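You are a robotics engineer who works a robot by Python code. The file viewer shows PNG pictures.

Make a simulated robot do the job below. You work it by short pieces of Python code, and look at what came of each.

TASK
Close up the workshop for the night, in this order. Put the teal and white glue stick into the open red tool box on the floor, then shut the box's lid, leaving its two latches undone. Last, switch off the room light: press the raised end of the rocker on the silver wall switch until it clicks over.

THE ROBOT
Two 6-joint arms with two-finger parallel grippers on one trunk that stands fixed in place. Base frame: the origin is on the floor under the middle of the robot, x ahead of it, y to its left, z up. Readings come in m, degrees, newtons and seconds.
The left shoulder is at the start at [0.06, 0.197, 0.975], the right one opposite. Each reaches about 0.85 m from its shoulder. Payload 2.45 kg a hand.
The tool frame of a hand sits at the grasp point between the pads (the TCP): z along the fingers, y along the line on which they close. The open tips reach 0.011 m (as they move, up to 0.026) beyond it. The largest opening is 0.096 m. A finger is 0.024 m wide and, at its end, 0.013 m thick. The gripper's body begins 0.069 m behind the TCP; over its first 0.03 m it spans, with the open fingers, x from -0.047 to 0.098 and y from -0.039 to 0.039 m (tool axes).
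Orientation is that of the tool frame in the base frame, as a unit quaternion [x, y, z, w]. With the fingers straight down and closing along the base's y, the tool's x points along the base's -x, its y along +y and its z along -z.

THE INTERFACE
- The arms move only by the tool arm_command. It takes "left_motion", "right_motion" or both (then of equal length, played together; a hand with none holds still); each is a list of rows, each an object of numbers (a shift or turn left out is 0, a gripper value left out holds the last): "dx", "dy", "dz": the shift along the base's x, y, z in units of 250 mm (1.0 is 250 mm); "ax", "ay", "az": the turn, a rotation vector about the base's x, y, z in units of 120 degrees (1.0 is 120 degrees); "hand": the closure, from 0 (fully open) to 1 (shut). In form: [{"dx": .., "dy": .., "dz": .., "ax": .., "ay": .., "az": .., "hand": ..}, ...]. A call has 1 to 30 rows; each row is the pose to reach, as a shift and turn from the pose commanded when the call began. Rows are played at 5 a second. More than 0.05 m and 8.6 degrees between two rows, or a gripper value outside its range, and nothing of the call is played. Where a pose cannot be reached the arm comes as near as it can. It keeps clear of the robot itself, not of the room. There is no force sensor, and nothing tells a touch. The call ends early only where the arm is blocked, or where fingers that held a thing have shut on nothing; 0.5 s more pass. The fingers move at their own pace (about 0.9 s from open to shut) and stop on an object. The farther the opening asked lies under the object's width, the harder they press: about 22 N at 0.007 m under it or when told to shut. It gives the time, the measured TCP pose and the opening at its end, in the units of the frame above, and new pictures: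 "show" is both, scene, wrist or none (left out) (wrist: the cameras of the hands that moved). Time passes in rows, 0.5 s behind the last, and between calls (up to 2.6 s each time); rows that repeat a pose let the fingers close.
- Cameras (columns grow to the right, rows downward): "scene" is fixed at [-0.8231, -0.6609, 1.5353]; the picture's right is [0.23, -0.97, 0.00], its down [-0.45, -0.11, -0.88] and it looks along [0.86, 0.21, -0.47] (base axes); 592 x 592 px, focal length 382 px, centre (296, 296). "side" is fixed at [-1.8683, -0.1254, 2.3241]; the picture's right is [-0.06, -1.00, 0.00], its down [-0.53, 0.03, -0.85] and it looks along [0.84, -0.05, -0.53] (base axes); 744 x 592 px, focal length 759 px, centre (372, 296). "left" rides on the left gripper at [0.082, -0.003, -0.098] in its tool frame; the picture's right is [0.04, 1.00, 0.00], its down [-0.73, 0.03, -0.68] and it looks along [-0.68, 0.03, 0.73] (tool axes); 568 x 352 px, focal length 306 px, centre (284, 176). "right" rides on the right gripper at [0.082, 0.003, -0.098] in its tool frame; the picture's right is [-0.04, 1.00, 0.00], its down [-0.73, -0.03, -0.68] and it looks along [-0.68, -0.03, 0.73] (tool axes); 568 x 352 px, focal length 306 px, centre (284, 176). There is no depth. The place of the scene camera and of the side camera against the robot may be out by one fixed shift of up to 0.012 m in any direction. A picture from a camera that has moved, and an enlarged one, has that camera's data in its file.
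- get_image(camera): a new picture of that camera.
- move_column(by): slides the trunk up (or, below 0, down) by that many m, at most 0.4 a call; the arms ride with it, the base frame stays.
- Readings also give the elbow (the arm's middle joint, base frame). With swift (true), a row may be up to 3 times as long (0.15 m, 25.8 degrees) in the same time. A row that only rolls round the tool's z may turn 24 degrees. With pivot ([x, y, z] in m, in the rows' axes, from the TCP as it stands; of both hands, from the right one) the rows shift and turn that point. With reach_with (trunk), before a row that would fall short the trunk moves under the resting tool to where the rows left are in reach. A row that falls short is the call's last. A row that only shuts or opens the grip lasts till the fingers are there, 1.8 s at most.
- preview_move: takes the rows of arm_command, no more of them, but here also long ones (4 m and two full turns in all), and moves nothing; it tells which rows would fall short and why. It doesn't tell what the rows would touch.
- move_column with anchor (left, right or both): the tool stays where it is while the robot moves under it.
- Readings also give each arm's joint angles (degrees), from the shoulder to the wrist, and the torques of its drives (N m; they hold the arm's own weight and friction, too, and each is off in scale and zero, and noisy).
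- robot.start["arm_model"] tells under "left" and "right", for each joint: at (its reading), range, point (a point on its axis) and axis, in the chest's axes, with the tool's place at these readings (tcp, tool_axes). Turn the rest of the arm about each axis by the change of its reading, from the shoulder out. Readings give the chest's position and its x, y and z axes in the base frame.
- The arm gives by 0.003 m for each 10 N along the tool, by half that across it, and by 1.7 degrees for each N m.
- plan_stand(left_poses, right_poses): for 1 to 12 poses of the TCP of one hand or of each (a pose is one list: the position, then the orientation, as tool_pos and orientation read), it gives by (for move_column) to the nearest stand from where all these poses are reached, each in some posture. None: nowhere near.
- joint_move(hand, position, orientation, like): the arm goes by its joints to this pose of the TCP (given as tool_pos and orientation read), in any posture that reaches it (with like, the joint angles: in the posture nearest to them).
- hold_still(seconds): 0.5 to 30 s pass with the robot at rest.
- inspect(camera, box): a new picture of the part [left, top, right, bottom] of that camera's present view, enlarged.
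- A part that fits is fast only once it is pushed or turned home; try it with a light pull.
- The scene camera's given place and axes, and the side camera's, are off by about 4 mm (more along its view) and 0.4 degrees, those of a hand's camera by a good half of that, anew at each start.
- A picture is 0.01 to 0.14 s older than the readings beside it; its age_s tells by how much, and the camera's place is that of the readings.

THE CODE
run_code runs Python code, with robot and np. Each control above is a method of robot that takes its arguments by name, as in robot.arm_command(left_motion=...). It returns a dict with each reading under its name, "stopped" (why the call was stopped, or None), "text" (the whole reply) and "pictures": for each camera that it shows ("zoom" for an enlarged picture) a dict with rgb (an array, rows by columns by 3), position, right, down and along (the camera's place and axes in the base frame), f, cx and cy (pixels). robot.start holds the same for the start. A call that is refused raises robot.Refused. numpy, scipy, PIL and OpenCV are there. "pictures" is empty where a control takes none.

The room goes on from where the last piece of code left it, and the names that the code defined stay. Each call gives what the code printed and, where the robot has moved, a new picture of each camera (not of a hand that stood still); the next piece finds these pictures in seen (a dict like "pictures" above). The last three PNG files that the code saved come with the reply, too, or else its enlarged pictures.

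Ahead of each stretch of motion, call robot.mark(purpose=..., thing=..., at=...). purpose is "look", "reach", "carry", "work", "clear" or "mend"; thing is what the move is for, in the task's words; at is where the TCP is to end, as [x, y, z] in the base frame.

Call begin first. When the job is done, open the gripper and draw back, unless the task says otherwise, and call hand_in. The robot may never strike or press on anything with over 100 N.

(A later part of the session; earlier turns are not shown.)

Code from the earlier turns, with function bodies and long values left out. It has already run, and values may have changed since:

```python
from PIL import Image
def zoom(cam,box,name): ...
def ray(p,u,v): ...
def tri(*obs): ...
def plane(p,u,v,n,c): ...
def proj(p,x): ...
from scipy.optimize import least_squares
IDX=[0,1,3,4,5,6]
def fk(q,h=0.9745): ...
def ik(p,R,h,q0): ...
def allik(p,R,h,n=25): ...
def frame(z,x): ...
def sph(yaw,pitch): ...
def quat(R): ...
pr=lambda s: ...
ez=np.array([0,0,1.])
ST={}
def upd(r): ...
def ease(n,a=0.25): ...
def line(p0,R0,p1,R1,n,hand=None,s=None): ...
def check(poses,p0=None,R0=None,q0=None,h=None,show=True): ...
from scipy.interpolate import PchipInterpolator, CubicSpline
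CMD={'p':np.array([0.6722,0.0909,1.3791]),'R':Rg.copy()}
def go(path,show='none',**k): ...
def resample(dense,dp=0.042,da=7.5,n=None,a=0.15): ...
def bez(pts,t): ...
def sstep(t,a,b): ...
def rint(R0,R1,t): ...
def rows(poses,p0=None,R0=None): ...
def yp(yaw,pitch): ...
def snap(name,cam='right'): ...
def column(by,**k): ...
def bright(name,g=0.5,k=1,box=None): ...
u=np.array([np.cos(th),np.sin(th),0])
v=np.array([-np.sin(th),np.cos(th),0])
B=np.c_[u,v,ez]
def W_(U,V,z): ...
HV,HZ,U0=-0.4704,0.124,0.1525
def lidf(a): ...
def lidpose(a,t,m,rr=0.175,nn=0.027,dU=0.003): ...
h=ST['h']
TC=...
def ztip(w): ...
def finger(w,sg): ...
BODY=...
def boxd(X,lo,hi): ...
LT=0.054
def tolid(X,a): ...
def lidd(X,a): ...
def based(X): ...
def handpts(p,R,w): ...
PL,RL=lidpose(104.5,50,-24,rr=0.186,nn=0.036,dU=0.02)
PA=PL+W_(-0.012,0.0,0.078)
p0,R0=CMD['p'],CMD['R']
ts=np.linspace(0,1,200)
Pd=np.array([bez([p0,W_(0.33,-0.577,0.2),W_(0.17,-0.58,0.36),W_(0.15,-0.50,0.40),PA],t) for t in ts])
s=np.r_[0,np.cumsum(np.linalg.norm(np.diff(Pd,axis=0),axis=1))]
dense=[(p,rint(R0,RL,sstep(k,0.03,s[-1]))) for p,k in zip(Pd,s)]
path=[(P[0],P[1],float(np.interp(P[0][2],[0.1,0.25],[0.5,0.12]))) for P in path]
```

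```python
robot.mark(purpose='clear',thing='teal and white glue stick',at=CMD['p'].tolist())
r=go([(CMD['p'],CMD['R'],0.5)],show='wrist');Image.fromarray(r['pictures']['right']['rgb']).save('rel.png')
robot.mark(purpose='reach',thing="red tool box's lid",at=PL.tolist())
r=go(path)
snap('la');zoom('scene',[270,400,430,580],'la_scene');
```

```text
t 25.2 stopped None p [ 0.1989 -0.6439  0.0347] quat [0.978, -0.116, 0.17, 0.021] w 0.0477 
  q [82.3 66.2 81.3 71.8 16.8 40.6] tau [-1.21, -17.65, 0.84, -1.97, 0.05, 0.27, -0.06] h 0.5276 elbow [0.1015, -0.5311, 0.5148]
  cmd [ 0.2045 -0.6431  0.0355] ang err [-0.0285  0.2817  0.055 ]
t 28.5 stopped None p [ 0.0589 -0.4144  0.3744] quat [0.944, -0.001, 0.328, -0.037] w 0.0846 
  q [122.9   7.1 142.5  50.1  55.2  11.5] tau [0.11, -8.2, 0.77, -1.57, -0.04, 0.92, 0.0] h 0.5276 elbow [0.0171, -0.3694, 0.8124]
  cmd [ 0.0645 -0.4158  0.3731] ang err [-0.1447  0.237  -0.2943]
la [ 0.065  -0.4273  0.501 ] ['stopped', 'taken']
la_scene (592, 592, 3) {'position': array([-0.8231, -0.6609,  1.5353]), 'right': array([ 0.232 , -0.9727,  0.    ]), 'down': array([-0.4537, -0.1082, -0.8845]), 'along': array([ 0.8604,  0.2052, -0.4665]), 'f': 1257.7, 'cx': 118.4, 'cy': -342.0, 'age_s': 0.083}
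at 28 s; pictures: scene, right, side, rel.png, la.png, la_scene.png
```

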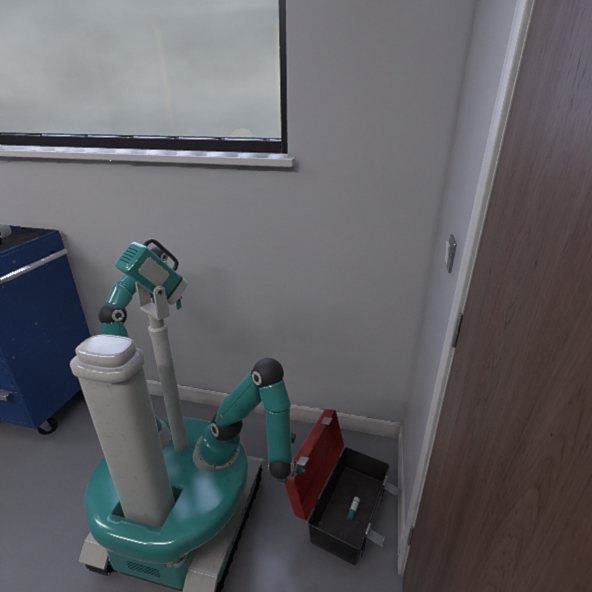

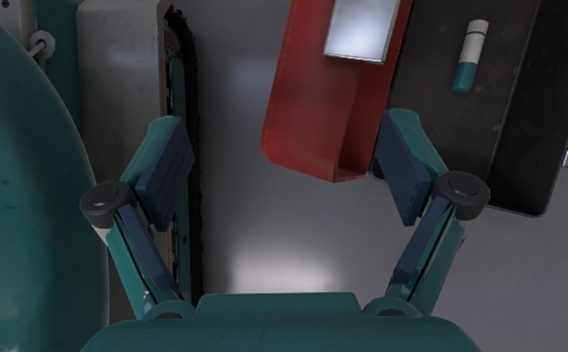

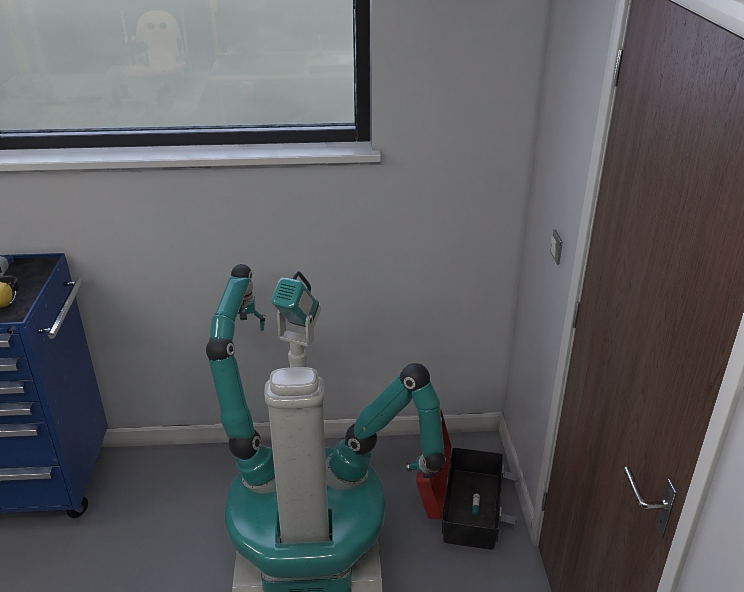

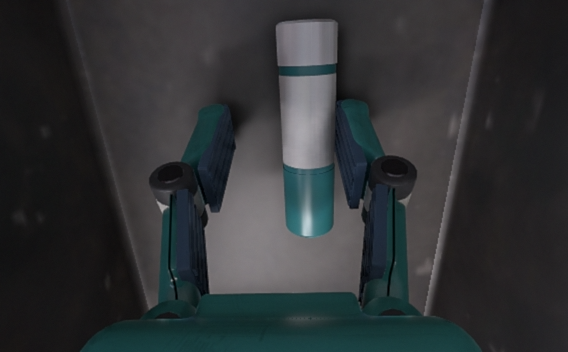

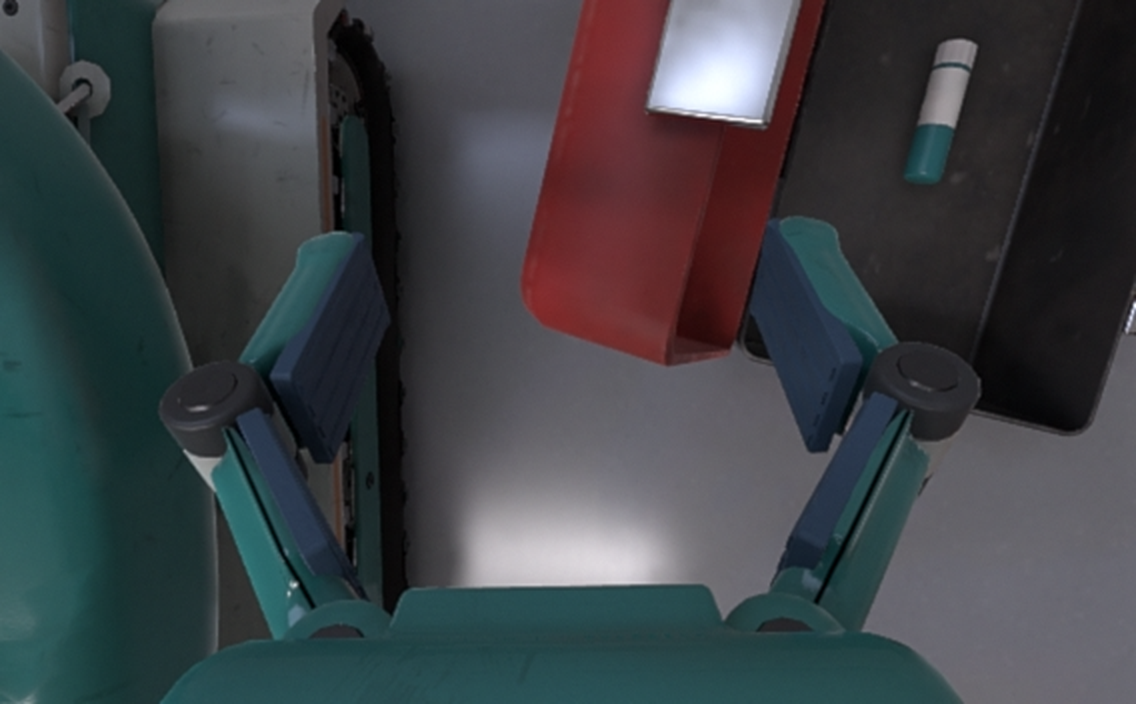

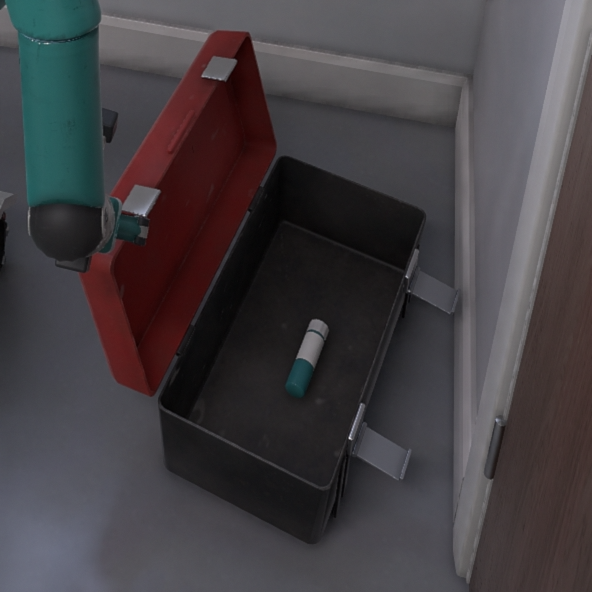

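```python
x,e=tri(('la',334,182.5),('top1z',132,217),('top2',22,174.5));print('lid corner',x@B,e,tolid(x[None],104.5))
x,e=tri(('la',383,64),('top1z',172,112),('top2',27,124.5));print('catch',x@B,e,tolid(x[None],104.5))
x,e=tri(('la',323,55),('top1z',115,80));print('catch back',x@B,e,tolid(x[None],104.5))
x,e=tri(('la',371,176),('top3',107.5,181.5),('top2',162.5,113));print('rim hinge corner',x@B,e)
r_,n_=lidf(104.5);c_=W_(U0,HV,HZ)@r_
for px in [(293,0),(261,143),(270,161),(334,182),(362,66)]:
    print(px,tolid(plane('la',*px,r_,c_+0.205)[None],104.5))
for px in [(487,207),(535,217),(547,205),(567,141),(371,172),(395,82),(413,0)]:
    print('rim',px,plane('la',*px,ez,0.124)@B)
```

```text
lid corner [ 0.15   -0.4165  0.3208] [0.0011, 0.002, 0.0014] [[-0.0025  0.204   0.0029]]
catch [ 0.2164 -0.4256  0.3329] [0.001, 0.0014, 0.0011] [[ 0.0639  0.2134 -0.0089]]
catch back [ 0.217  -0.3933  0.3236] [0.0007, 0.0007] [[0.0645 0.2126 0.0246]]
rim hinge corner [ 0.1505 -0.4752  0.1207] [0.0005, 0.001, 0.0013]
(293, 0) [[0.0969 0.205  0.054 ]]
(261, 143) [[0.0089 0.205  0.0539]]
(270, 161) [[-0.0006  0.205   0.0452]]
(334, 182) [[-0.0032  0.205   0.0032]]
(362, 66) [[0.0639 0.205  0.0039]]
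rim (487, 207) [ 0.1472 -0.6134  0.124 ]
rim (535, 217) [ 0.1489 -0.6677  0.124 ]
rim (547, 205) [ 0.1655 -0.6761  0.124 ]
rim (567, 141) [ 0.2407 -0.6752  0.124 ]
rim (371, 172) [ 0.1558 -0.4734  0.124 ]
rim (395, 82) [ 0.2645 -0.4737  0.124 ]
rim (413, 0) [ 0.3574 -0.4698  0.124 ]
at 28 s; pictures: none, as the robot has not moved
```

```python
U0,HV,HZ,LT=0.150,-0.4704,0.123,0.0515
CMD['p']=CMD['p']+[-0.0056,0.0005,0.0005]
A_=[6,15,30,50,70,90,105.3]
fT=PchipInterpolator(A_,[0,3,10,20,32,43,50]);fM=PchipInterpolator(A_,[10,9.5,7,2,-5,-15,-24])
fU=PchipInterpolator(A_,[0.004,0.005,0.006,0.008,0.011,0.016,0.02]);fR=PchipInterpolator(A_,[0.177,0.177,0.177,0.178,0.18,0.183,0.185])
fN=PchipInterpolator(A_,[0.026,0.026,0.026,0.026,0.027,0.03,0.035])
def arc(a): return lidpose(a,float(fT(a)),float(fM(a)),rr=float(fR(a)),nn=float(fN(a)),dU=float(fU(a)))
def lidhollow(X,a):
    L=tolid(X,a)
    return min(boxd(L,[0,0.003,0],[0.006,0.207,LT]).min(),boxd(L,[0,0.201,0],[0.41,0.207,LT]).min(),boxd(L,[0,0.003,LT-0.01],[0.41,0.207,LT]).min(),boxd(L,[0.064,0.2,-0.012],[0.105,0.215,0.03]).min())
wc=0.066;q=ST['q']
for a in [105.3,98,90,80,70,60,50,40,30,22,15,11,9,8]:
    p,R=arc(a);X=handpts(p,R,wc);free=[b for b in np.arange(a-9,a+7,0.25) if lidhollow(X,b)>0]
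    q,e=ik(p,R,h,q)
    tips=tolid(p+np.array([[0,s_*wc/2,ztip(wc)] for s_ in(1,-1)])@R.T,a)
    print(a,'free',np.round([min(free)-a,max(free)-a],1),len(free),'box %.4f'%based(X),np.round(q[IDX]),round(e,4),tips.ravel())
PL,RL=arc(105.3)
path=line(CMD['p'],CMD['R'],PL,RL,5,hand=0.12)
print([round(lidhollow(handpts(P[0],P[1],0.0846),105.3),4) for P in path])
```

```text
105.3 free [-1.5  2.2] 16 box 0.1491 [117.  24. 142.  68.  44.  -7.] 0.0 [0.0401 0.161  0.0128 0.0229 0.1816 0.0731]
98 free [-1.8  2. ] 16 box 0.1506 [118.  26. 135.  61.  52.   4.] 0.0 [0.0383 0.1626 0.0077 0.0232 0.1787 0.0699]
90 free [-1.5  1.5] 13 box 0.1522 [119.  29. 127.  57.  60.  13.] 0.0 [0.0361 0.1643 0.0032 0.0236 0.1759 0.0669]
80 free [-1.8  1.8] 15 box 0.1496 [120.  35. 117.  55.  70.  23.] 0.0 [ 0.033   0.1663 -0.0011  0.0242  0.173   0.064 ]
70 free [-2.   1.8] 16 box 0.1410 [121.  42. 107.  56.  78.  32.] 0.0 [ 0.03    0.1681 -0.0042  0.0251  0.1712  0.0616]
60 free [-2.  2.] 17 box 0.1271 [121.  48.  98.  59.  85.  42.] 0.0 [ 0.0276  0.17   -0.0063  0.0263  0.1706  0.0597]
50 free [-1.8  2. ] 16 box 0.1087 [121.  55.  89.  63.  91.  54.] 0.0 [ 0.0253  0.1717 -0.0077  0.0275  0.1709  0.0583]
40 free [-1.8  1.8] 15 box 0.0865 [120.  62.  80.  67.  94.  66.] 0.0 [ 0.0231  0.173  -0.0085  0.0284  0.1716  0.0573]
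30 free [-2.   1.5] 15 box 0.0613 [120.  68.  72.  71.  96.  78.] 0.0 [ 0.0212  0.1743 -0.0091  0.0291  0.1729  0.0564]
22 free [-1.8  1.2] 13 box 0.0396 [120.  72.  66.  74.  96.  88.] 0.0 [ 0.0199  0.1755 -0.0095  0.0296  0.1744  0.0557]
15 free [-2.  1.] 13 box 0.0197 [119.  76.  61.  77.  95.  97.] 0.0 [ 0.0189  0.1763 -0.0098  0.0297  0.1757  0.0553]
11 free [-2.  1.] 13 box 0.0082 [119.  79.  57.  78.  95. 102.] 0.0 [ 0.0183  0.1766 -0.0099  0.0295  0.1763  0.0552]
9 free [-2.  1.] 13 box 0.0024 [119.  80.  55.  78.  95. 105.] 0.0 [ 0.018   0.1768 -0.0099  0.0293  0.1766  0.0551]
8 free [-2.  1.] 13 box -0.0005 [119.  81.  54.  78.  95. 106.] 0.0 [ 0.0178  0.1769 -0.0099  0.0292  0.1767  0.0551]
[np.float64(0.0225), np.float64(0.012), np.float64(0.0069), np.float64(0.0115), np.float64(0.0121)]
at 28 s; pictures: none, as the robot has not moved
```

```python
path=[(P[0],P[1],hd) for P,hd in zip(path,[0.12,0.12,0.12,0.2,0.3])]
robot.mark(purpose='reach',thing="red tool box's lid",at=PL.tolist())
r=go(path)
snap('lb');zoom('scene',[270,400,430,580],'lb_scene');
```

```text
t 30.0 stopped None p [ 0.0735 -0.4155  0.2946] quat [0.945, 0.003, 0.327, -0.031] w 0.0666 
  q [117.3  23.5 142.4  66.7  44.7  -6.2] tau [1.44, -10.48, 0.72, 0.49, -0.09, 0.73, -0.06] h 0.5276 elbow [-0.0176, -0.4338, 0.7531]
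  cmd [ 0.074  -0.4169  0.2922] ang err [-0.1712  0.1754 -0.0852]
lb [ 0.0788 -0.4285  0.4208] ['stopped', 'taken']
lb_scene (592, 592, 3) {'position': array([-0.8231, -0.6609,  1.5353]), 'right': array([ 0.232 , -0.9727,  0.    ]), 'down': array([-0.4537, -0.1082, -0.8845]), 'along': array([ 0.8604,  0.2052, -0.4665]), 'f': 1257.7, 'cx': 118.4, 'cy': -342.0, 'age_s': 0.056}
at 30 s; pictures: scene, right, side, lb.png, lb_scene.png
```

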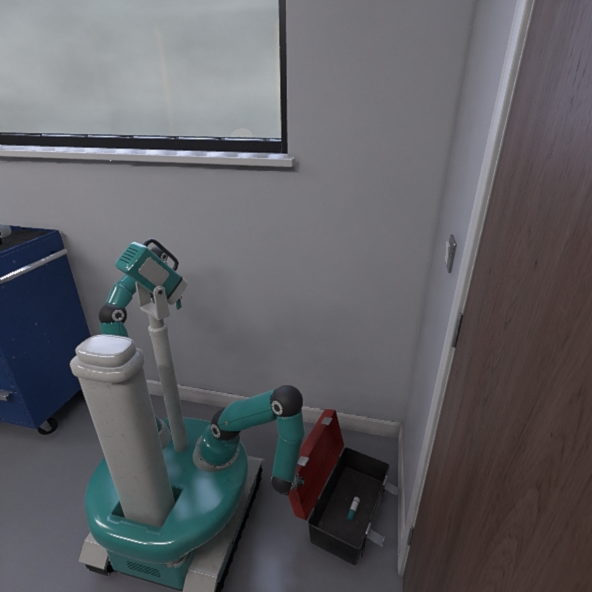

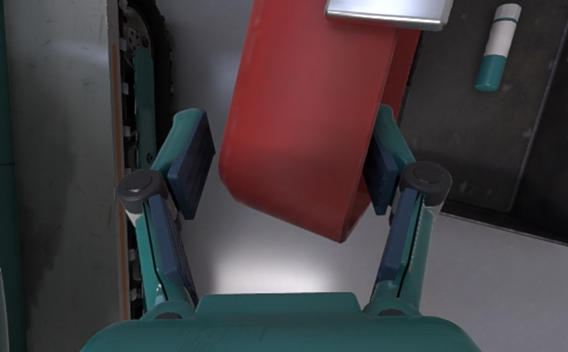

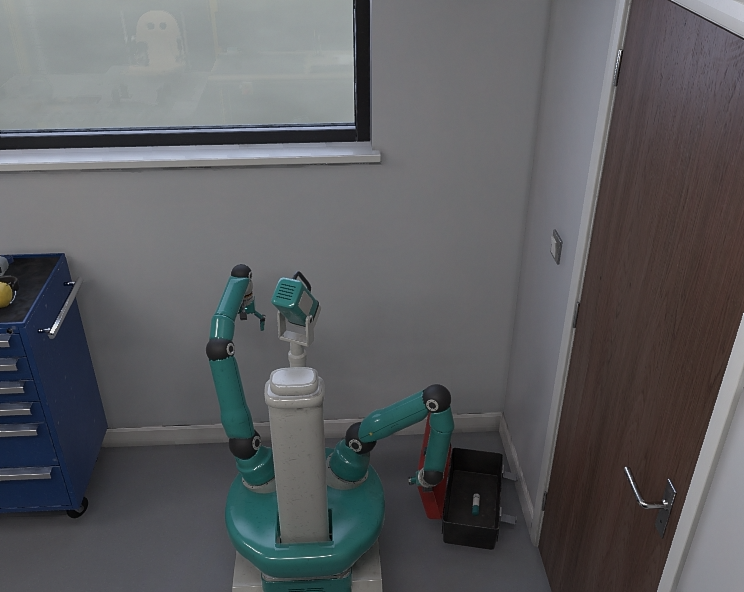

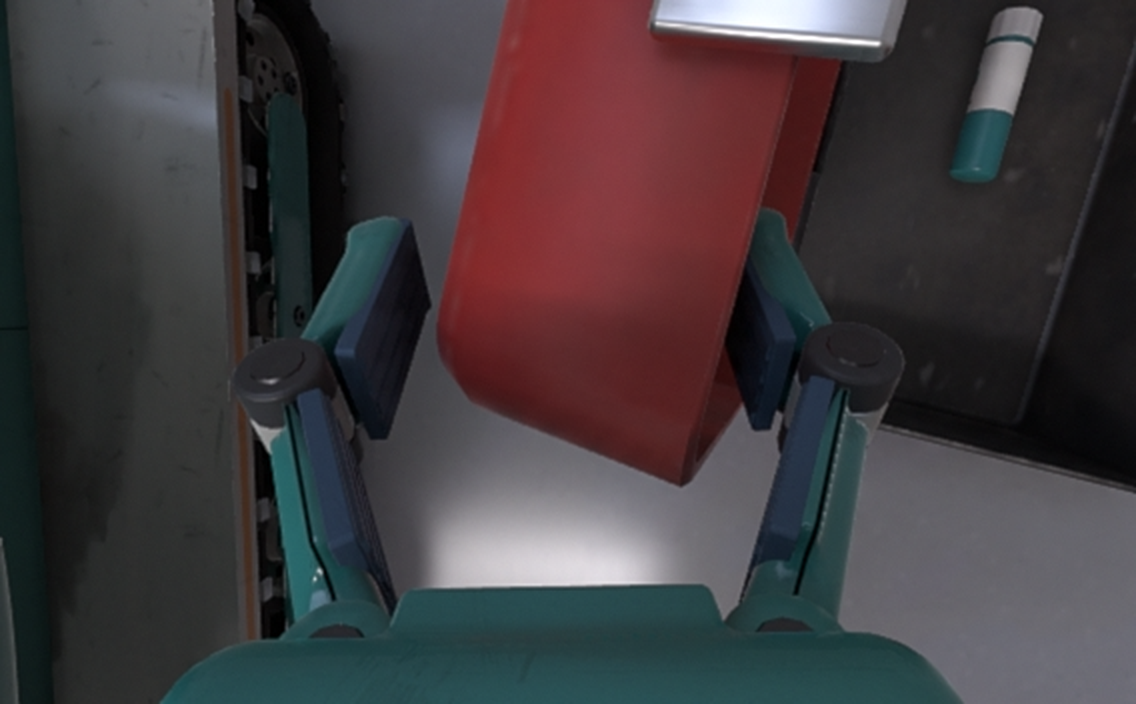

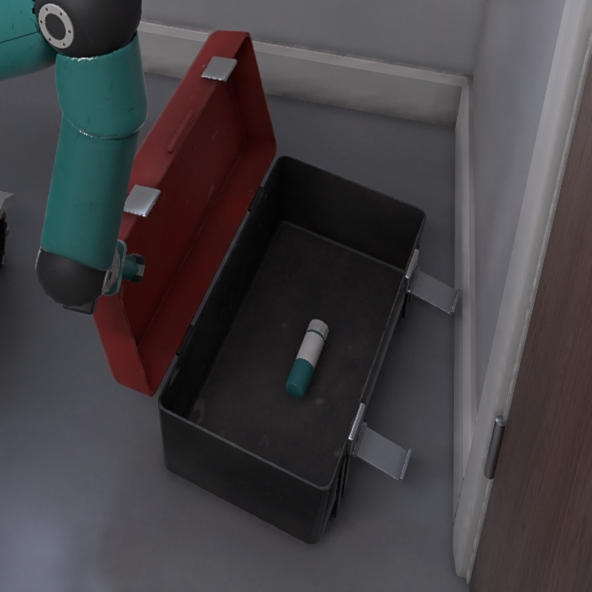

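```python
angs=105.3+(13-105.3)*ease(22,0.2)
path=[(*arc(a),None) for a in angs]
check(path,CMD['p'],CMD['R'])
t=robot.preview_move(right_motion=rows(path))['text'];print(t)
if 'every row' in t:
    robot.mark(purpose='work',thing="red tool box's lid",at=path[-1][0].tolist())
    r=go(path)
    snap('lc');zoom('scene',[270,400,430,580],'lc_scene');zoom('side',[390,400,550,560],'lc_side');
```

```text
0 [ 0.0727 -0.4211  0.294 ] step 0.005 1.0 [117.  25. 141.  66.  46.  -5.] err 0.0000
1 [ 0.0701 -0.4289  0.297 ] step 0.009 1.9 [118.  25. 139.  63.  48.  -1.] err 0.0000
2 [ 0.0664 -0.4405  0.3007] step 0.013 2.9 [118.  26. 135.  61.  52.   4.] err 0.0000
3 [ 0.0615 -0.4557  0.3043] step 0.016 3.9 [119.  28. 131.  58.  56.   9.] err 0.0000
4 [ 0.0563 -0.4717  0.3065] step 0.017 4.4 [119.  30. 126.  56.  61.  14.] err 0.0000
5 [ 0.0511 -0.4876  0.3071] step 0.017 4.5 [120.  33. 121.  55.  66.  19.] err 0.0000
6 [ 0.046  -0.5032  0.3062] step 0.016 4.7 [120.  36. 116.  55.  71.  24.] err 0.0000
7 [ 0.041  -0.5185  0.304 ] step 0.016 4.9 [121.  39. 111.  56.  75.  28.] err 0.0000
8 [ 0.0364 -0.5334  0.3005] step 0.016 5.0 [121.  42. 106.  56.  79.  33.] err 0.0000
9 [ 0.032  -0.5479  0.2959] step 0.016 5.2 [121.  46. 101.  58.  83.  38.] err 0.0000
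10 [ 0.0279 -0.5618  0.29  ] step 0.016 5.3 [121.  49.  97.  59.  86.  43.] err 0.0000
11 [ 0.0239 -0.5752  0.2829] step 0.016 5.4 [121.  52.  92.  61.  89.  49.] err 0.0000
12 [ 0.0203 -0.5879  0.2749] step 0.015 5.4 [121.  56.  88.  63.  91.  54.] err 0.0000
13 [ 0.0168 -0.5998  0.2659] step 0.015 5.3 [120.  59.  84.  65.  93.  60.] err 0.0000
14 [ 0.0136 -0.6109  0.2559] step 0.015 5.3 [120.  62.  80.  67.  94.  66.] err 0.0000
15 [ 0.0106 -0.6212  0.245 ] step 0.015 5.3 [120.  65.  76.  69.  95.  72.] err 0.0000
16 [ 0.0079 -0.6308  0.2333] step 0.015 5.4 [120.  68.  72.  71.  96.  78.] err 0.0000
17 [ 0.0055 -0.6393  0.2209] step 0.015 5.4 [120.  71.  68.  73.  96.  85.] err 0.0000
18 [ 0.0035 -0.6464  0.2086] step 0.014 5.1 [120.  73.  65.  75.  96.  90.] err 0.0000
19 [ 0.0021 -0.6512  0.1988] step 0.011 3.8 [119.  75.  62.  76.  96.  95.] err 0.0000
20 [ 0.0012 -0.6541  0.1919] step 0.008 2.6 [119.  77.  60.  77.  95.  98.] err 0.0000
21 [ 0.0007 -0.6556  0.1881] step 0.004 1.4 [119.  78.  59.  77.  95. 100.] err 0.0000
every row is in reach
t 35.0 stopped None p [ 0.0009 -0.6562  0.1893] quat [0.539, -0.543, 0.548, -0.337] w 0.0677 
  q [119.2  77.   59.4  77.3  95.4  99.6] tau [3.01, -18.55, 0.7, -2.73, 0.61, 1.79, -0.13] h 0.5276 elbow [-0.1009, -0.4853, 0.4659]
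  cmd [ 0.0007 -0.6556  0.1881] ang err [-0.0148 -0.0274 -0.0246]
lc [-0.1075 -0.7134  0.2211] ['stopped', 'taken']
lc_scene (592, 592, 3) {'position': array([-0.8231, -0.6609,  1.5353]), 'right': array([ 0.232 , -0.9727,  0.    ]), 'down': array([-0.4537, -0.1082, -0.8845]), 'along': array([ 0.8604,  0.2052, -0.4665]), 'f': 1257.7, 'cx': 118.4, 'cy': -342.0, 'age_s': 0.078}
lc_side (592, 744, 3) {'position': array([-1.8683, -0.1254,  2.3241]), 'right': array([-0.057 , -0.9984,  0.    ]), 'down': array([-0.5333,  0.0304, -0.8454]), 'along': array([ 0.844 , -0.0482, -0.5341]), 'f': 2808.1, 'cx': 9.4, 'cy': -384.8, 'age_s': 0.101}
at 35 s; pictures: scene, right, side, lc.png, lc_scene.png, lc_side.png
```

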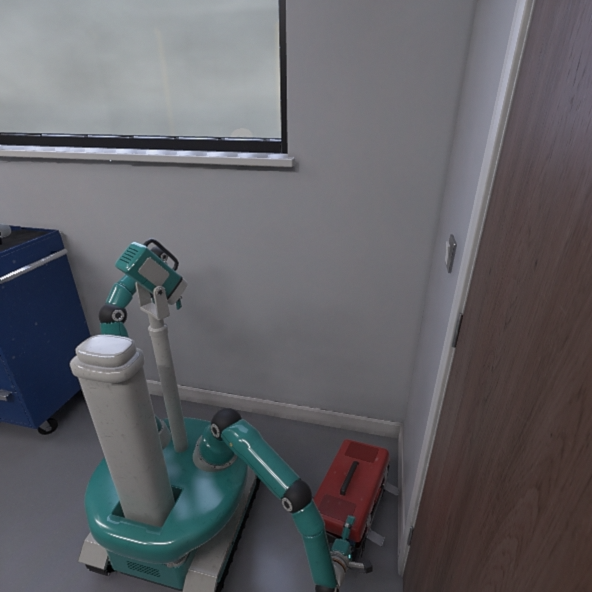

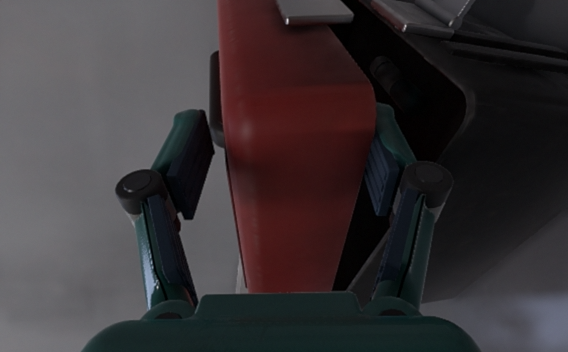

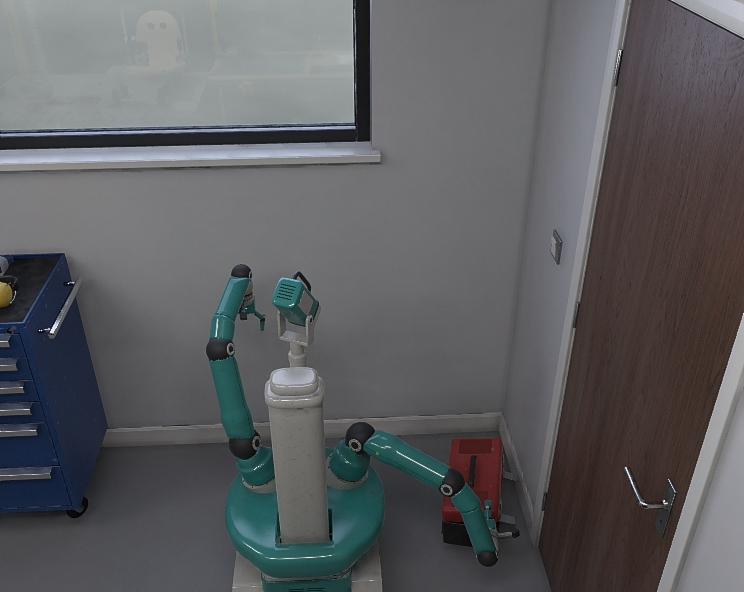

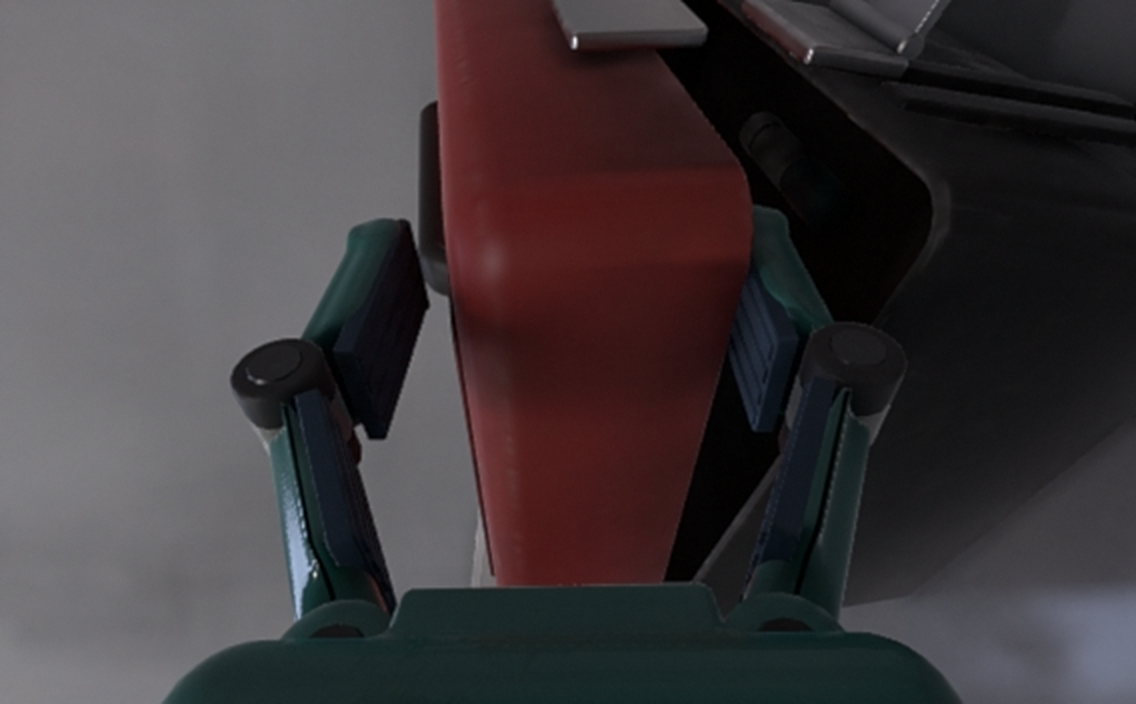

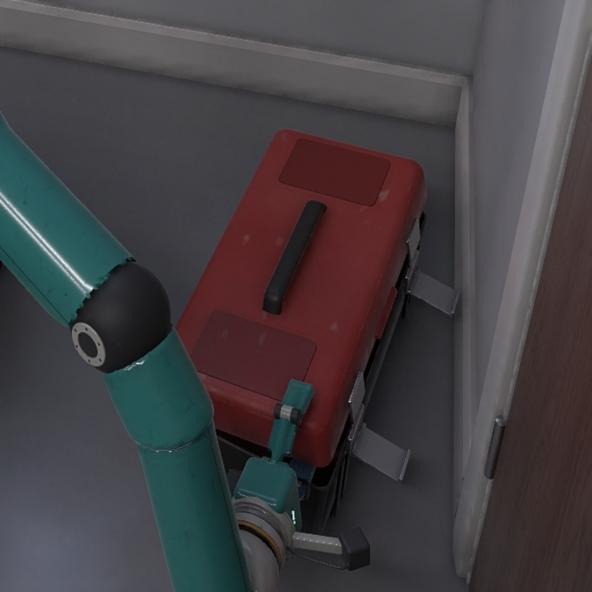

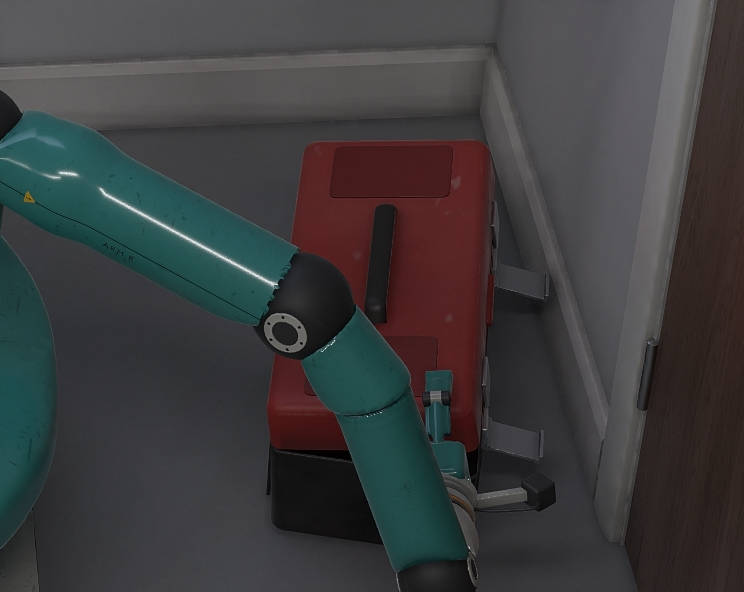

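```python
pe,Re=arc(9.0)
path=[(*arc(11.5),None),(arc(10)[0]-0.002*u,arc(10)[1],None)]+[(pe-d*u,Re,None) for d in(0.006,0.012,0.019,0.028,0.04,0.048)]
check(path,CMD['p'],CMD['R']);print([round(float(based(handpts(P[0],P[1],0.0677))),4) for P in path])
robot.mark(purpose='work',thing="red tool box's lid",at=path[-1][0].tolist())
r=go(path)
snap('ld');zoom('scene',[270,400,430,580],'ld_scene');zoom('side',[390,400,550,560],'ld_side');
```

```text
0 [ 0.0001 -0.6571  0.1838] step 0.005 1.6 [119.  78.  58.  78.  95. 102.] err 0.0000
1 [-0.0023 -0.6581  0.1793] step 0.005 1.6 [119.  80.  56.  78.  95. 104.] err 0.0000
2 [-0.0065 -0.6581  0.1764] step 0.005 1.1 [120.  81.  54.  78.  96. 105.] err 0.0000
3 [-0.0124 -0.6567  0.1764] step 0.006 0.0 [120.  81.  53.  77.  96. 106.] err 0.0000
4 [-0.0192 -0.655   0.1764] step 0.007 0.0 [121.  82.  52.  77.  97. 106.] err 0.0000
5 [-0.0279 -0.6529  0.1764] step 0.009 0.0 [122.  82.  50.  76.  98. 107.] err 0.0000
6 [-0.0396 -0.6501  0.1764] step 0.012 0.0 [123.  83.  48.  76.  99. 108.] err 0.0000
7 [-0.0474 -0.6482  0.1764] step 0.008 0.0 [124.  84.  46.  76. 100. 109.] err 0.0000
[0.0089, 0.0045, 0.0016, 0.0016, 0.0043, 0.0131, 0.025, 0.0328]
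t 37.2 stopped None p [-0.0467 -0.6491  0.1769] quat [-0.518, 0.567, -0.535, 0.353] w 0.0667 
  q [123.5  83.4  47.1  75.4  99.5 108.9] tau [3.2, -17.97, 0.65, -2.9, 0.73, 1.1, -0.12] h 0.5276 elbow [-0.1261, -0.4611, 0.4355]
  cmd [-0.0474 -0.6482  0.1764] ang err [0.227  0.3353 0.0835]
ld [-0.1566 -0.7067  0.2041] ['stopped', 'taken']
ld_scene (592, 592, 3) {'position': array([-0.8231, -0.6609,  1.5353]), 'right': array([ 0.232 , -0.9727,  0.    ]), 'down': array([-0.4537, -0.1082, -0.8845]), 'along': array([ 0.8604,  0.2052, -0.4665]), 'f': 1257.7, 'cx': 118.4, 'cy': -342.0, 'age_s': 0.071}
ld_side (592, 744, 3) {'position': array([-1.8683, -0.1254,  2.3241]), 'right': array([-0.057 , -0.9984,  0.    ]), 'down': array([-0.5333,  0.0304, -0.8454]), 'along': array([ 0.844 , -0.0482, -0.5341]), 'f': 2808.1, 'cx': 9.4, 'cy': -384.8, 'age_s': 0.094}
at 37 s; pictures: scene, right, side, ld.png, ld_scene.png, ld_side.png
```

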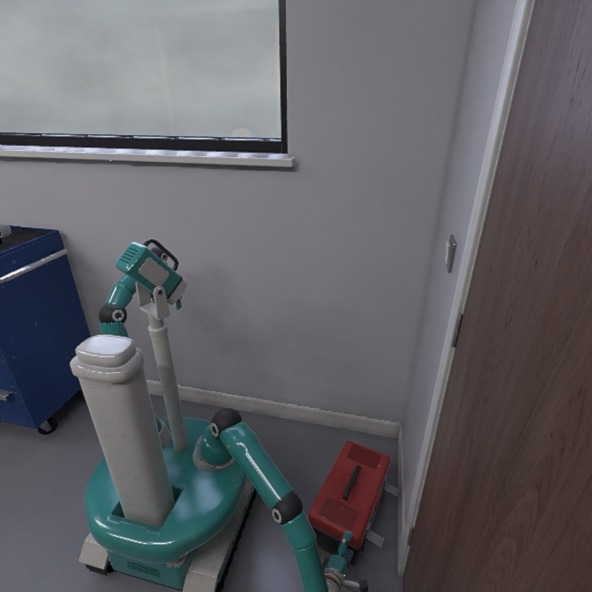

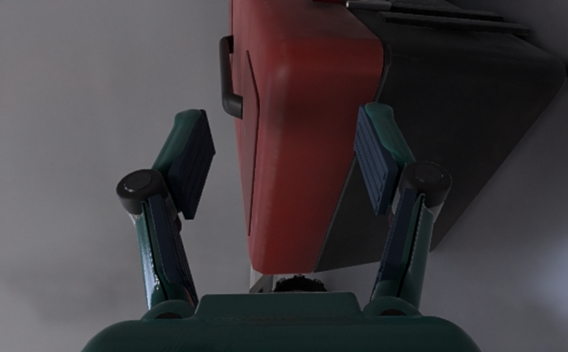

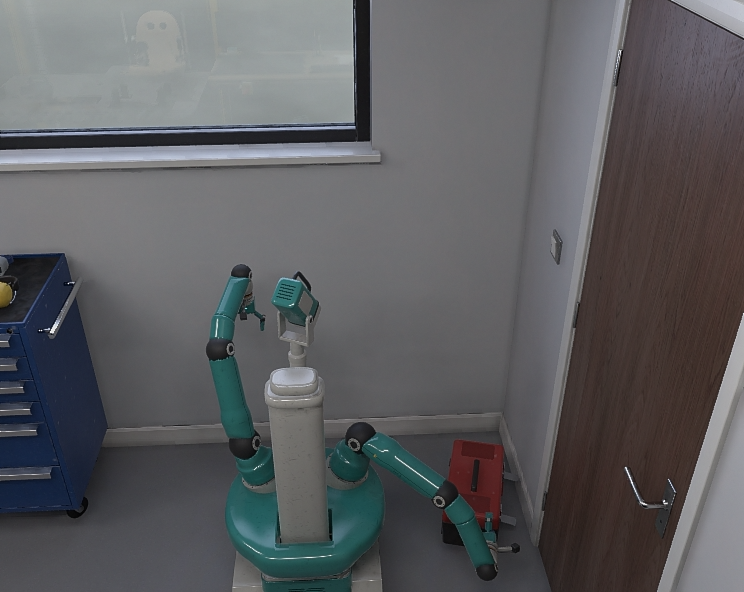

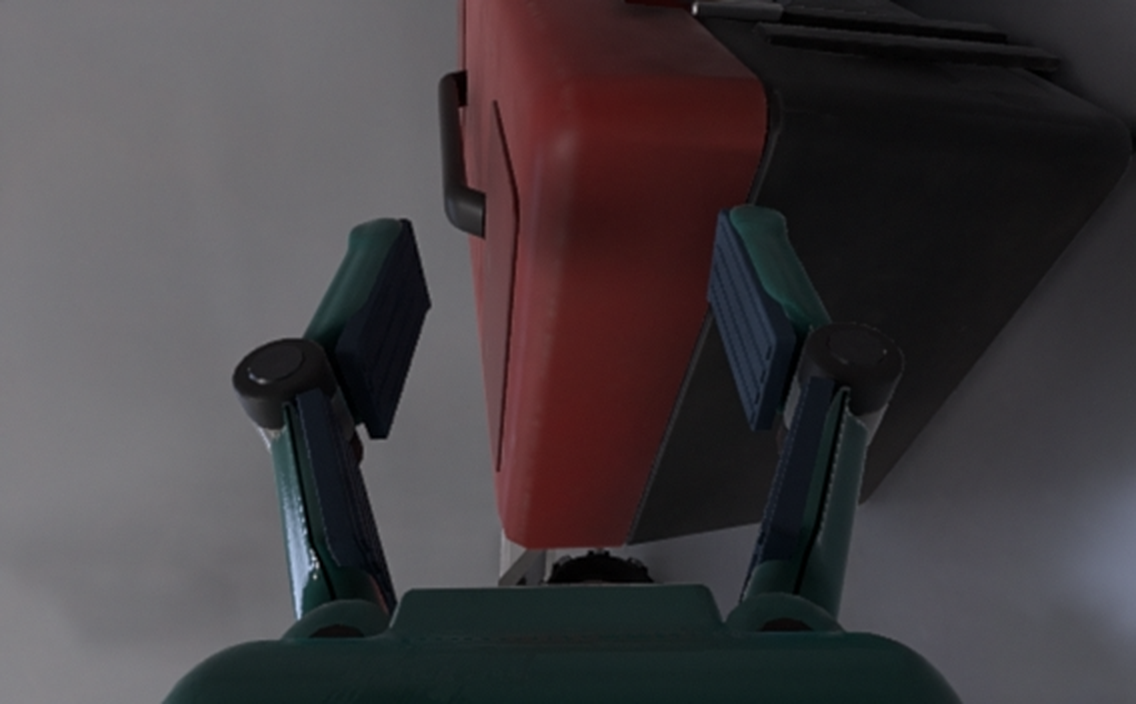

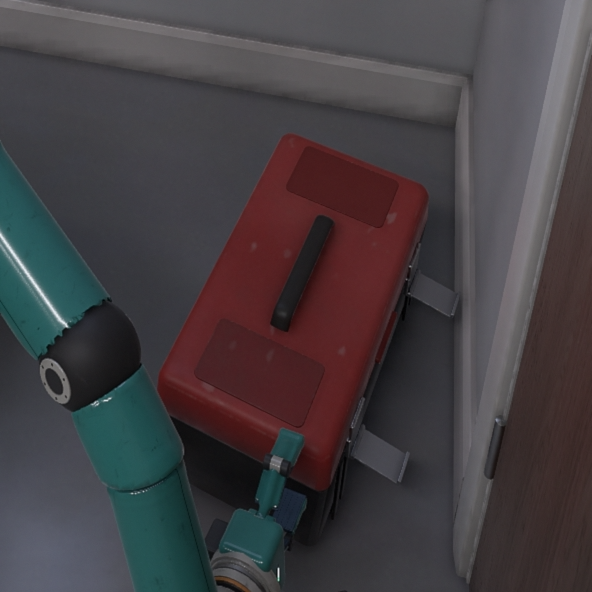

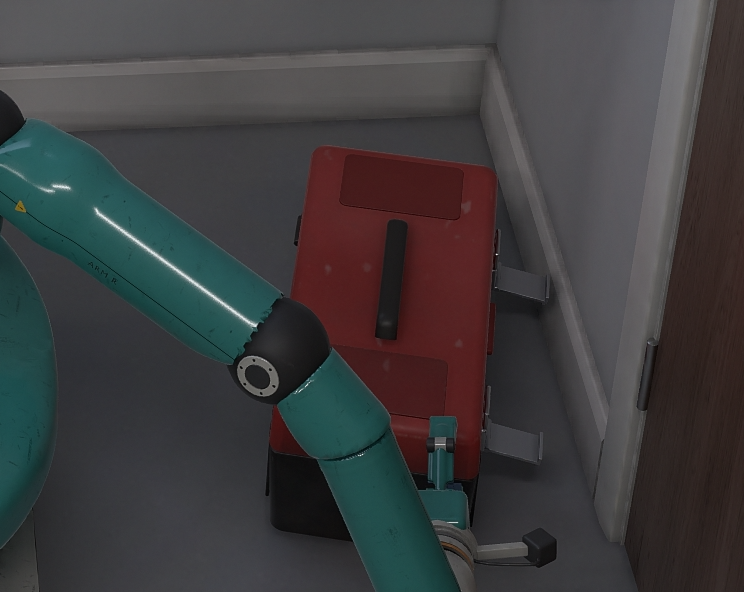

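```python
SW=np.array([0.280,-0.840,1.152])
PS=SW+[0,0.026+0.06,0]
def swpath(dz,roll,bow=0.05):
    p0=CMD['p']+ez*dz;R0=CMD['R']
    Rs=frame([0,-1,0],[-np.cos(np.radians(roll)),0,np.sin(np.radians(roll))])
    ts=np.linspace(0,1,100)
    Pd=np.array([bez([p0,(p0+PS)/2+[0.03,0.02,0],PS+[0,bow,0],PS],t) for t in ts])
    s=np.r_[0,np.cumsum(np.linalg.norm(np.diff(Pd,axis=0),axis=1))];s/=s[-1]
    return p0,Rs,resample([(p,rint(R0,Rs,k)) for p,k in zip(Pd,s)],dp=0.044,a=0.18)
for dz in (0.25,0.32,0.4):
    for roll in (-90,-45,0,45,90):
        p0,Rs,path=swpath(dz,roll)
        qs=np.array([ST['q']]+check(path,p0,CMD['R'],h=ST['h']+dz,show=False))[:,IDX]
        print(dz,roll,len(path),np.round(qs[-1]),'travel',np.round(np.abs(np.diff(qs,axis=0)).sum(0)),'maxstep',np.round(np.abs(np.diff(qs,axis=0)).max()),'minj6',np.round(np.abs(qs[:,4]).min()))
```

```text
0.25 -90 22 [ 65.  -4.  65. 164. -13. 172.] travel [ 58. 112. 157.  89. 124.  65.] maxstep 13.0 minj6 2.0
0.25 -45 22 [ 38.  30.   2. 112. -60. 167.] travel [ 86. 148. 220. 144. 160.  86.] maxstep 42.0 minj6 8.0
0.25 0 22 [ 40.  -0.  71.  81. -47. 171.] travel [ 84. 119. 150. 173. 146. 116.] maxstep 83.0 minj6 4.0
0.25 45 22 [ 40.  -0.  71.  81. -47. 126.] travel [ 84. 120. 147. 187. 146. 154.] maxstep 91.0 minj6 7.0
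0.25 90 22 [ 40.  -0.  71.  81. -47.  81.] travel [ 85. 121. 143. 176. 146. 179.] maxstep 85.0 minj6 0.0
0.32 -90 20 [ 69.  -8.  87. 164.   7. 172.] travel [ 54. 102. 136.  89. 105.  65.] maxstep 14.0 minj6 7.0
0.32 -45 20 [ 70.  -9.  86. 164.   3. 145.] travel [ 53. 104. 138.  89.  98.  50.] maxstep 12.0 minj6 3.0
0.32 0 20 [ 70.  -9.  86. 164.   3. 100.] travel [ 53. 105. 137.  89.  96.  36.] maxstep 13.0 minj6 3.0
0.32 45 20 [ 70.  -9.  86. 164.   3.  55.] travel [ 53. 106. 135.  89.  96.  54.] maxstep 13.0 minj6 3.0
0.32 90 20 [ 70.  -9.  86. 164.   3.  10.] travel [ 53. 107. 132.  89.  96.  99.] maxstep 17.0 minj6 3.0
0.4 -90 20 [ 73.  -7. 103. 164.  26. 172.] travel [ 51.  94. 121.  89.  88.  64.] maxstep 13.0 minj6 26.0
0.4 -45 18 [ 73.  -8. 100. 164.  18. 145.] travel [ 50.  96. 126.  89.  84.  51.] maxstep 13.0 minj6 18.0
0.4 0 18 [ 73.  -8. 100. 164.  18. 100.] travel [ 50.  97. 126.  89.  81.  37.] maxstep 14.0 minj6 18.0
0.4 45 18 [ 73.  -8. 100. 164.  18.  55.] travel [ 50.  99. 125.  89.  81.  54.] maxstep 15.0 minj6 18.0
0.4 90 18 [ 73.  -8. 100. 164.  18.  10.] travel [ 50. 100. 122.  89.  81.  99.] maxstep 15.0 minj6 18.0
at 37 s; pictures: none, as the robot has not moved
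```

```python
dz=0.4;h2=ST['h']+dz;p0=CMD['p']+ez*dz
qa,_=ik(p0,CMD['R'],h2,ST['q'])
Rs=frame([0,-1,0],[0,0,1])
qb,e=ik(PS,Rs,h2,[50,0,0,90,56,-44,119]);print(qb,e)
for t in np.linspace(0,1,9):
    p,R,pts=fk(qa+(qb-qa)*t,h2);print(round(t,2),p,R[:,2])
print()
def jointpath(qa,qb,curve,h,n=80):
    out=[];qs=[];x=qa[[0,1,3]]
    for t in np.linspace(0,1,n):
        q=qa+(qb-qa)*t
        def f(y):
            q[[0,1,3]]=y;return fk(q,h)[0]-curve(t)
        x=least_squares(f,x,x_scale=50).x;q[[0,1,3]]=x
        out.append(fk(q,h)[:2]);qs.append(q.copy())
    return out,np.array(qs)
dense,dq=jointpath(qa,qb,lambda t:bez([p0,(p0+PS)/2+[0.04,0,0],PS],t),h2)
path=resample(dense,dp=0.044,da=8,a=0.15)
check(path,p0,CMD['R'],h=h2);
```

```text
[ 47.229    0.3635   0.      98.8073  54.8903 -51.2368 120.6796] 1.1910034179786312e-09
0.0 [-0.0474 -0.6482  0.5764] [ 0.9546 -0.2429 -0.1723]
0.12 [ 0.0182 -0.7152  0.5762] [ 0.8802 -0.2104 -0.4255]
0.25 [ 0.0817 -0.7707  0.5962] [ 0.7461 -0.2375 -0.6221]
0.38 [ 0.1419 -0.815   0.6406] [ 0.586  -0.3367 -0.737 ]
0.5 [ 0.1977 -0.8455  0.7109] [ 0.4324 -0.495  -0.7537]
0.62 [ 0.2458 -0.8577  0.8051] [ 0.3045 -0.6789 -0.6681]
0.75 [ 0.2803 -0.8471  0.9171] [ 0.2023 -0.8465 -0.4924]
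0.88 [ 0.2939 -0.8118  1.0371] [ 0.1091 -0.9607 -0.2554]
1.0 [ 0.28  -0.754  1.152] [ 0. -1. -0.]

0 [-0.0424 -0.6495  0.5834] step 0.009 2.4 [123.  81.  52.  75.  98. 109.] err 0.0000
1 [-0.0297 -0.6528  0.6016] step 0.022 5.0 [122.  73.  63.  75.  93. 110.] err 0.0000
2 [-0.0081 -0.6586  0.6329] step 0.038 7.2 [120.  62.  76.  73.  85. 110.] err 0.0000
3 [ 0.0137 -0.6646  0.6654] step 0.040 7.6 [118.  51.  86.  72.  76. 111.] err 0.0000
4 [ 0.0337 -0.6701  0.6958] step 0.037 7.7 [115.  42.  93.  71.  68. 111.] err 0.0000
5 [ 0.0524 -0.6755  0.7249] step 0.035 7.7 [111.  34.  99.  70.  61. 112.] err 0.0000
6 [ 0.0705 -0.6808  0.7536] step 0.034 7.7 [108.  26. 103.  69.  53. 113.] err 0.0000
7 [ 0.0883 -0.6861  0.7825] step 0.034 7.7 [104.  19. 106.  68.  46. 113.] err 0.0000
8 [ 0.106  -0.6915  0.8121] step 0.035 7.7 [ 99.  13. 109.  67.  38. 114.] err 0.0000
9 [ 0.124  -0.6972  0.8427] step 0.036 7.7 [ 94.   7. 111.  66.  30. 114.] err 0.0000
10 [ 0.1423 -0.703   0.8747] step 0.037 7.7 [ 89.   3. 113.  65.  21. 115.] err 0.0000
11 [ 0.1609 -0.7092  0.9083] step 0.039 7.7 [ 83.  -1. 114.  64.  13. 116.] err 0.0000
12 [ 0.1798 -0.7156  0.9433] step 0.040 7.7 [ 77.  -4. 114.  62.   3. 116.] err 0.0000
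13 [ 0.1987 -0.7223  0.9795] step 0.041 7.7 [ 71.  -6. 114.  61.  -6. 117.] err 0.0000
14 [ 0.2173 -0.7291  1.0163] step 0.042 7.7 [ 65.  -7. 113.  60. -16. 118.] err 0.0000
15 [ 0.2351 -0.7358  1.0531] step 0.041 7.7 [ 60.  -6. 111.  58. -25. 119.] err 0.0000
16 [ 0.2519 -0.7424  1.089 ] step 0.040 7.7 [ 55.  -5. 108.  57. -35. 119.] err 0.0000
17 [ 0.2666 -0.7484  1.1213] step 0.036 7.3 [ 51.  -3. 104.  56. -43. 120.] err 0.0000
18 [ 0.2758 -0.7522  1.1422] step 0.023 5.0 [ 48.  -1. 101.  55. -49. 120.] err 0.0000
19 [ 0.28  -0.754  1.152] step 0.011 2.4 [ 47.   0.  99.  55. -51. 121.] err 0.0000
at 37 s; pictures: none, as the robot has not moved
```

```python
robot.mark(purpose='reach',thing='rocker on the silver wall switch',at=(SW+[0,0.026,0]).tolist())
column(0.4)
path=[(P[0],P[1],float(np.interp(i,[3,12],[0.3,1.0]))) for i,P in enumerate(path)]
print(robot.preview_move(right_motion=rows(path))['text'])
print([round(float(handpts(P[0],P[1],0.096*(1-P[2]))[:,1].min()),3) for P in path])
```

```text
t 42.6 stopped None p [-0.0447 -0.6499  0.5757] quat [-0.518, 0.566, -0.536, 0.352] w 0.0667 
  q [123.4  83.5  46.9  75.5  99.4 109. ] tau [3.02, -17.76, 0.55, -2.58, 0.64, 1.12, -0.09] h 0.9276 elbow [-0.1248, -0.4628, 0.834]
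  cmd [-0.0474 -0.6482  0.5764] [-0.403, 0.187] [0.413, 0.1969, 1.1588]
right hand would fall short: row 14, 15, 16, 17, 18, 19 (row 14: the arm can't take that pose from this posture; short by 0.029 m and 5.0 degrees; another posture of the arm reaches the last pose; with reach_with the robot looks for a place from which the rows are in reach)
[-0.729, -0.731, -0.739, -0.746, -0.752, -0.755, -0.758, -0.759, -0.758, -0.754, -0.749, -0.741, -0.745, -0.753, -0.76, -0.766, -0.772, -0.776, -0.779, -0.78]
at 43 s; pictures: scene, right, left, side
```

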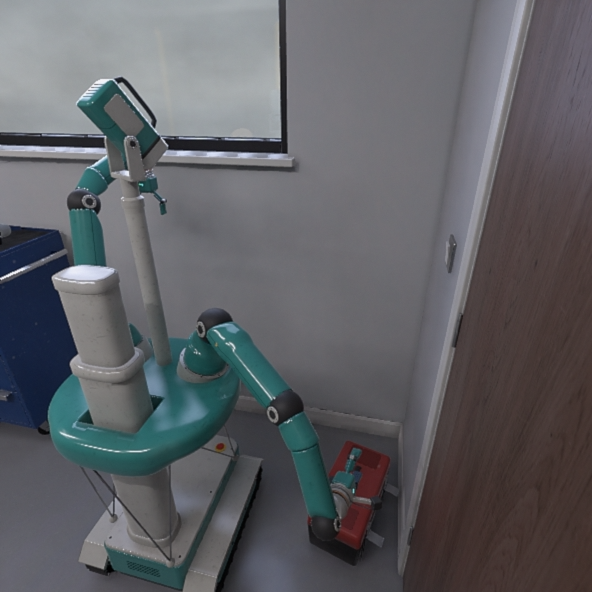

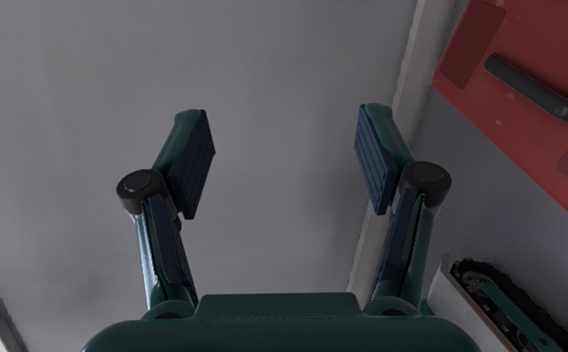

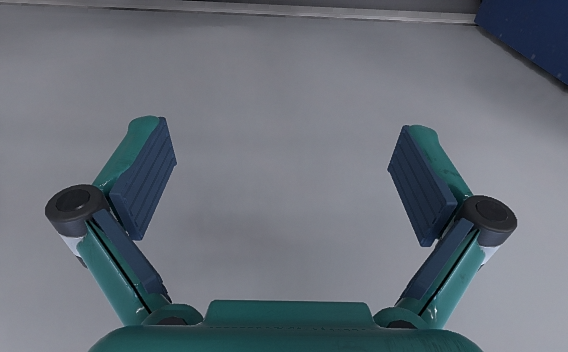

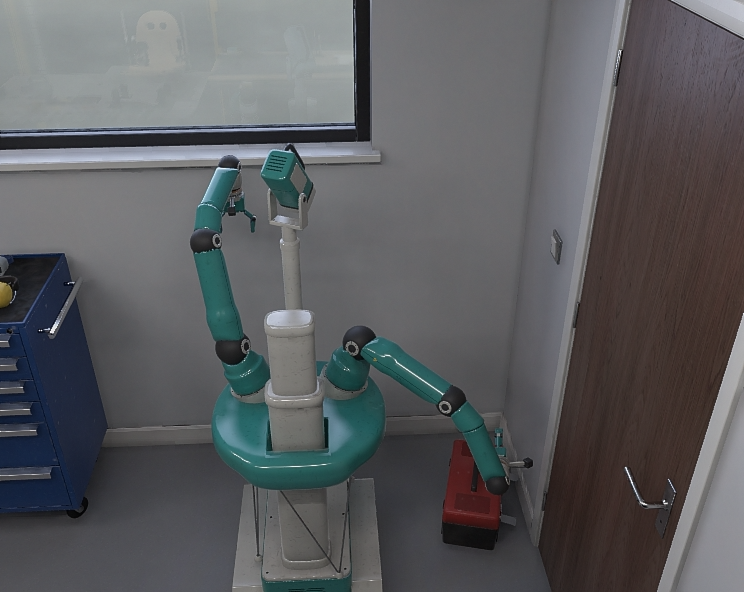

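```python
res={}
for pitch in (0,10):
  for roll in (-90,-45,0,45,90):
    Rs=frame([0,-np.cos(np.radians(pitch)),-np.sin(np.radians(pitch))],[-np.cos(np.radians(roll)),0,np.sin(np.radians(roll))])
    qb,e=ik(PS,Rs,h2,[50,0,0,90,-124,44,29-roll])
    dense,dq=jointpath(qa,qb,lambda t:bez([p0,(p0+PS)/2+[0.04,0.02,0],PS],t),h2,40)
    path=resample(dense,dp=0.044,da=8,a=0.15);res[pitch,roll]=(path,Rs)
    print(pitch,roll,np.round(qb[IDX]),len(path),'q4max',dq[:,3].max().round(),'ymin',min(handpts(P[0],P[1],0.05)[:,1].min() for P in path).round(3),'wrist y',min(fk(q,h2)[2][5][1] for q in dq).round(3))
```

```text
0 -90 [  47.    0.   99. -125.   51.  121.] 35 q4max 100.0 ymin -0.831 wrist y -0.764
0 -45 [  47.    0.   99. -125.   51.   76.] 38 q4max 100.0 ymin -0.828 wrist y -0.764
0 0 [  47.    0.   99. -125.   51.   31.] 43 q4max 100.0 ymin -0.825 wrist y -0.764
0 45 [  47.    0.   99. -125.   51.  -14.] 47 q4max 100.0 ymin -0.824 wrist y -0.764
0 90 [  47.    0.   99. -125.   51.  -59.] 52 q4max 100.0 ymin -0.83 wrist y -0.764
10 -90 [  46.   -1.   93. -106.   45.  103.] 34 q4max 93.0 ymin -0.822 wrist y -0.756
10 -45 [  46.   -1.   93. -106.   45.   57.] 38 q4max 93.0 ymin -0.819 wrist y -0.756
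10 0 [  46.   -1.   93. -106.   45.   13.] 42 q4max 93.0 ymin -0.815 wrist y -0.756
10 45 [  46.   -1.   93. -106.   45.  -32.] 47 q4max 93.0 ymin -0.817 wrist y -0.756
10 90 [  46.   -1.   93. -106.   45.  -77.] 53 q4max 93.0 ymin -0.823 wrist y -0.756
at 43 s; pictures: none, as the robot has not moved
```

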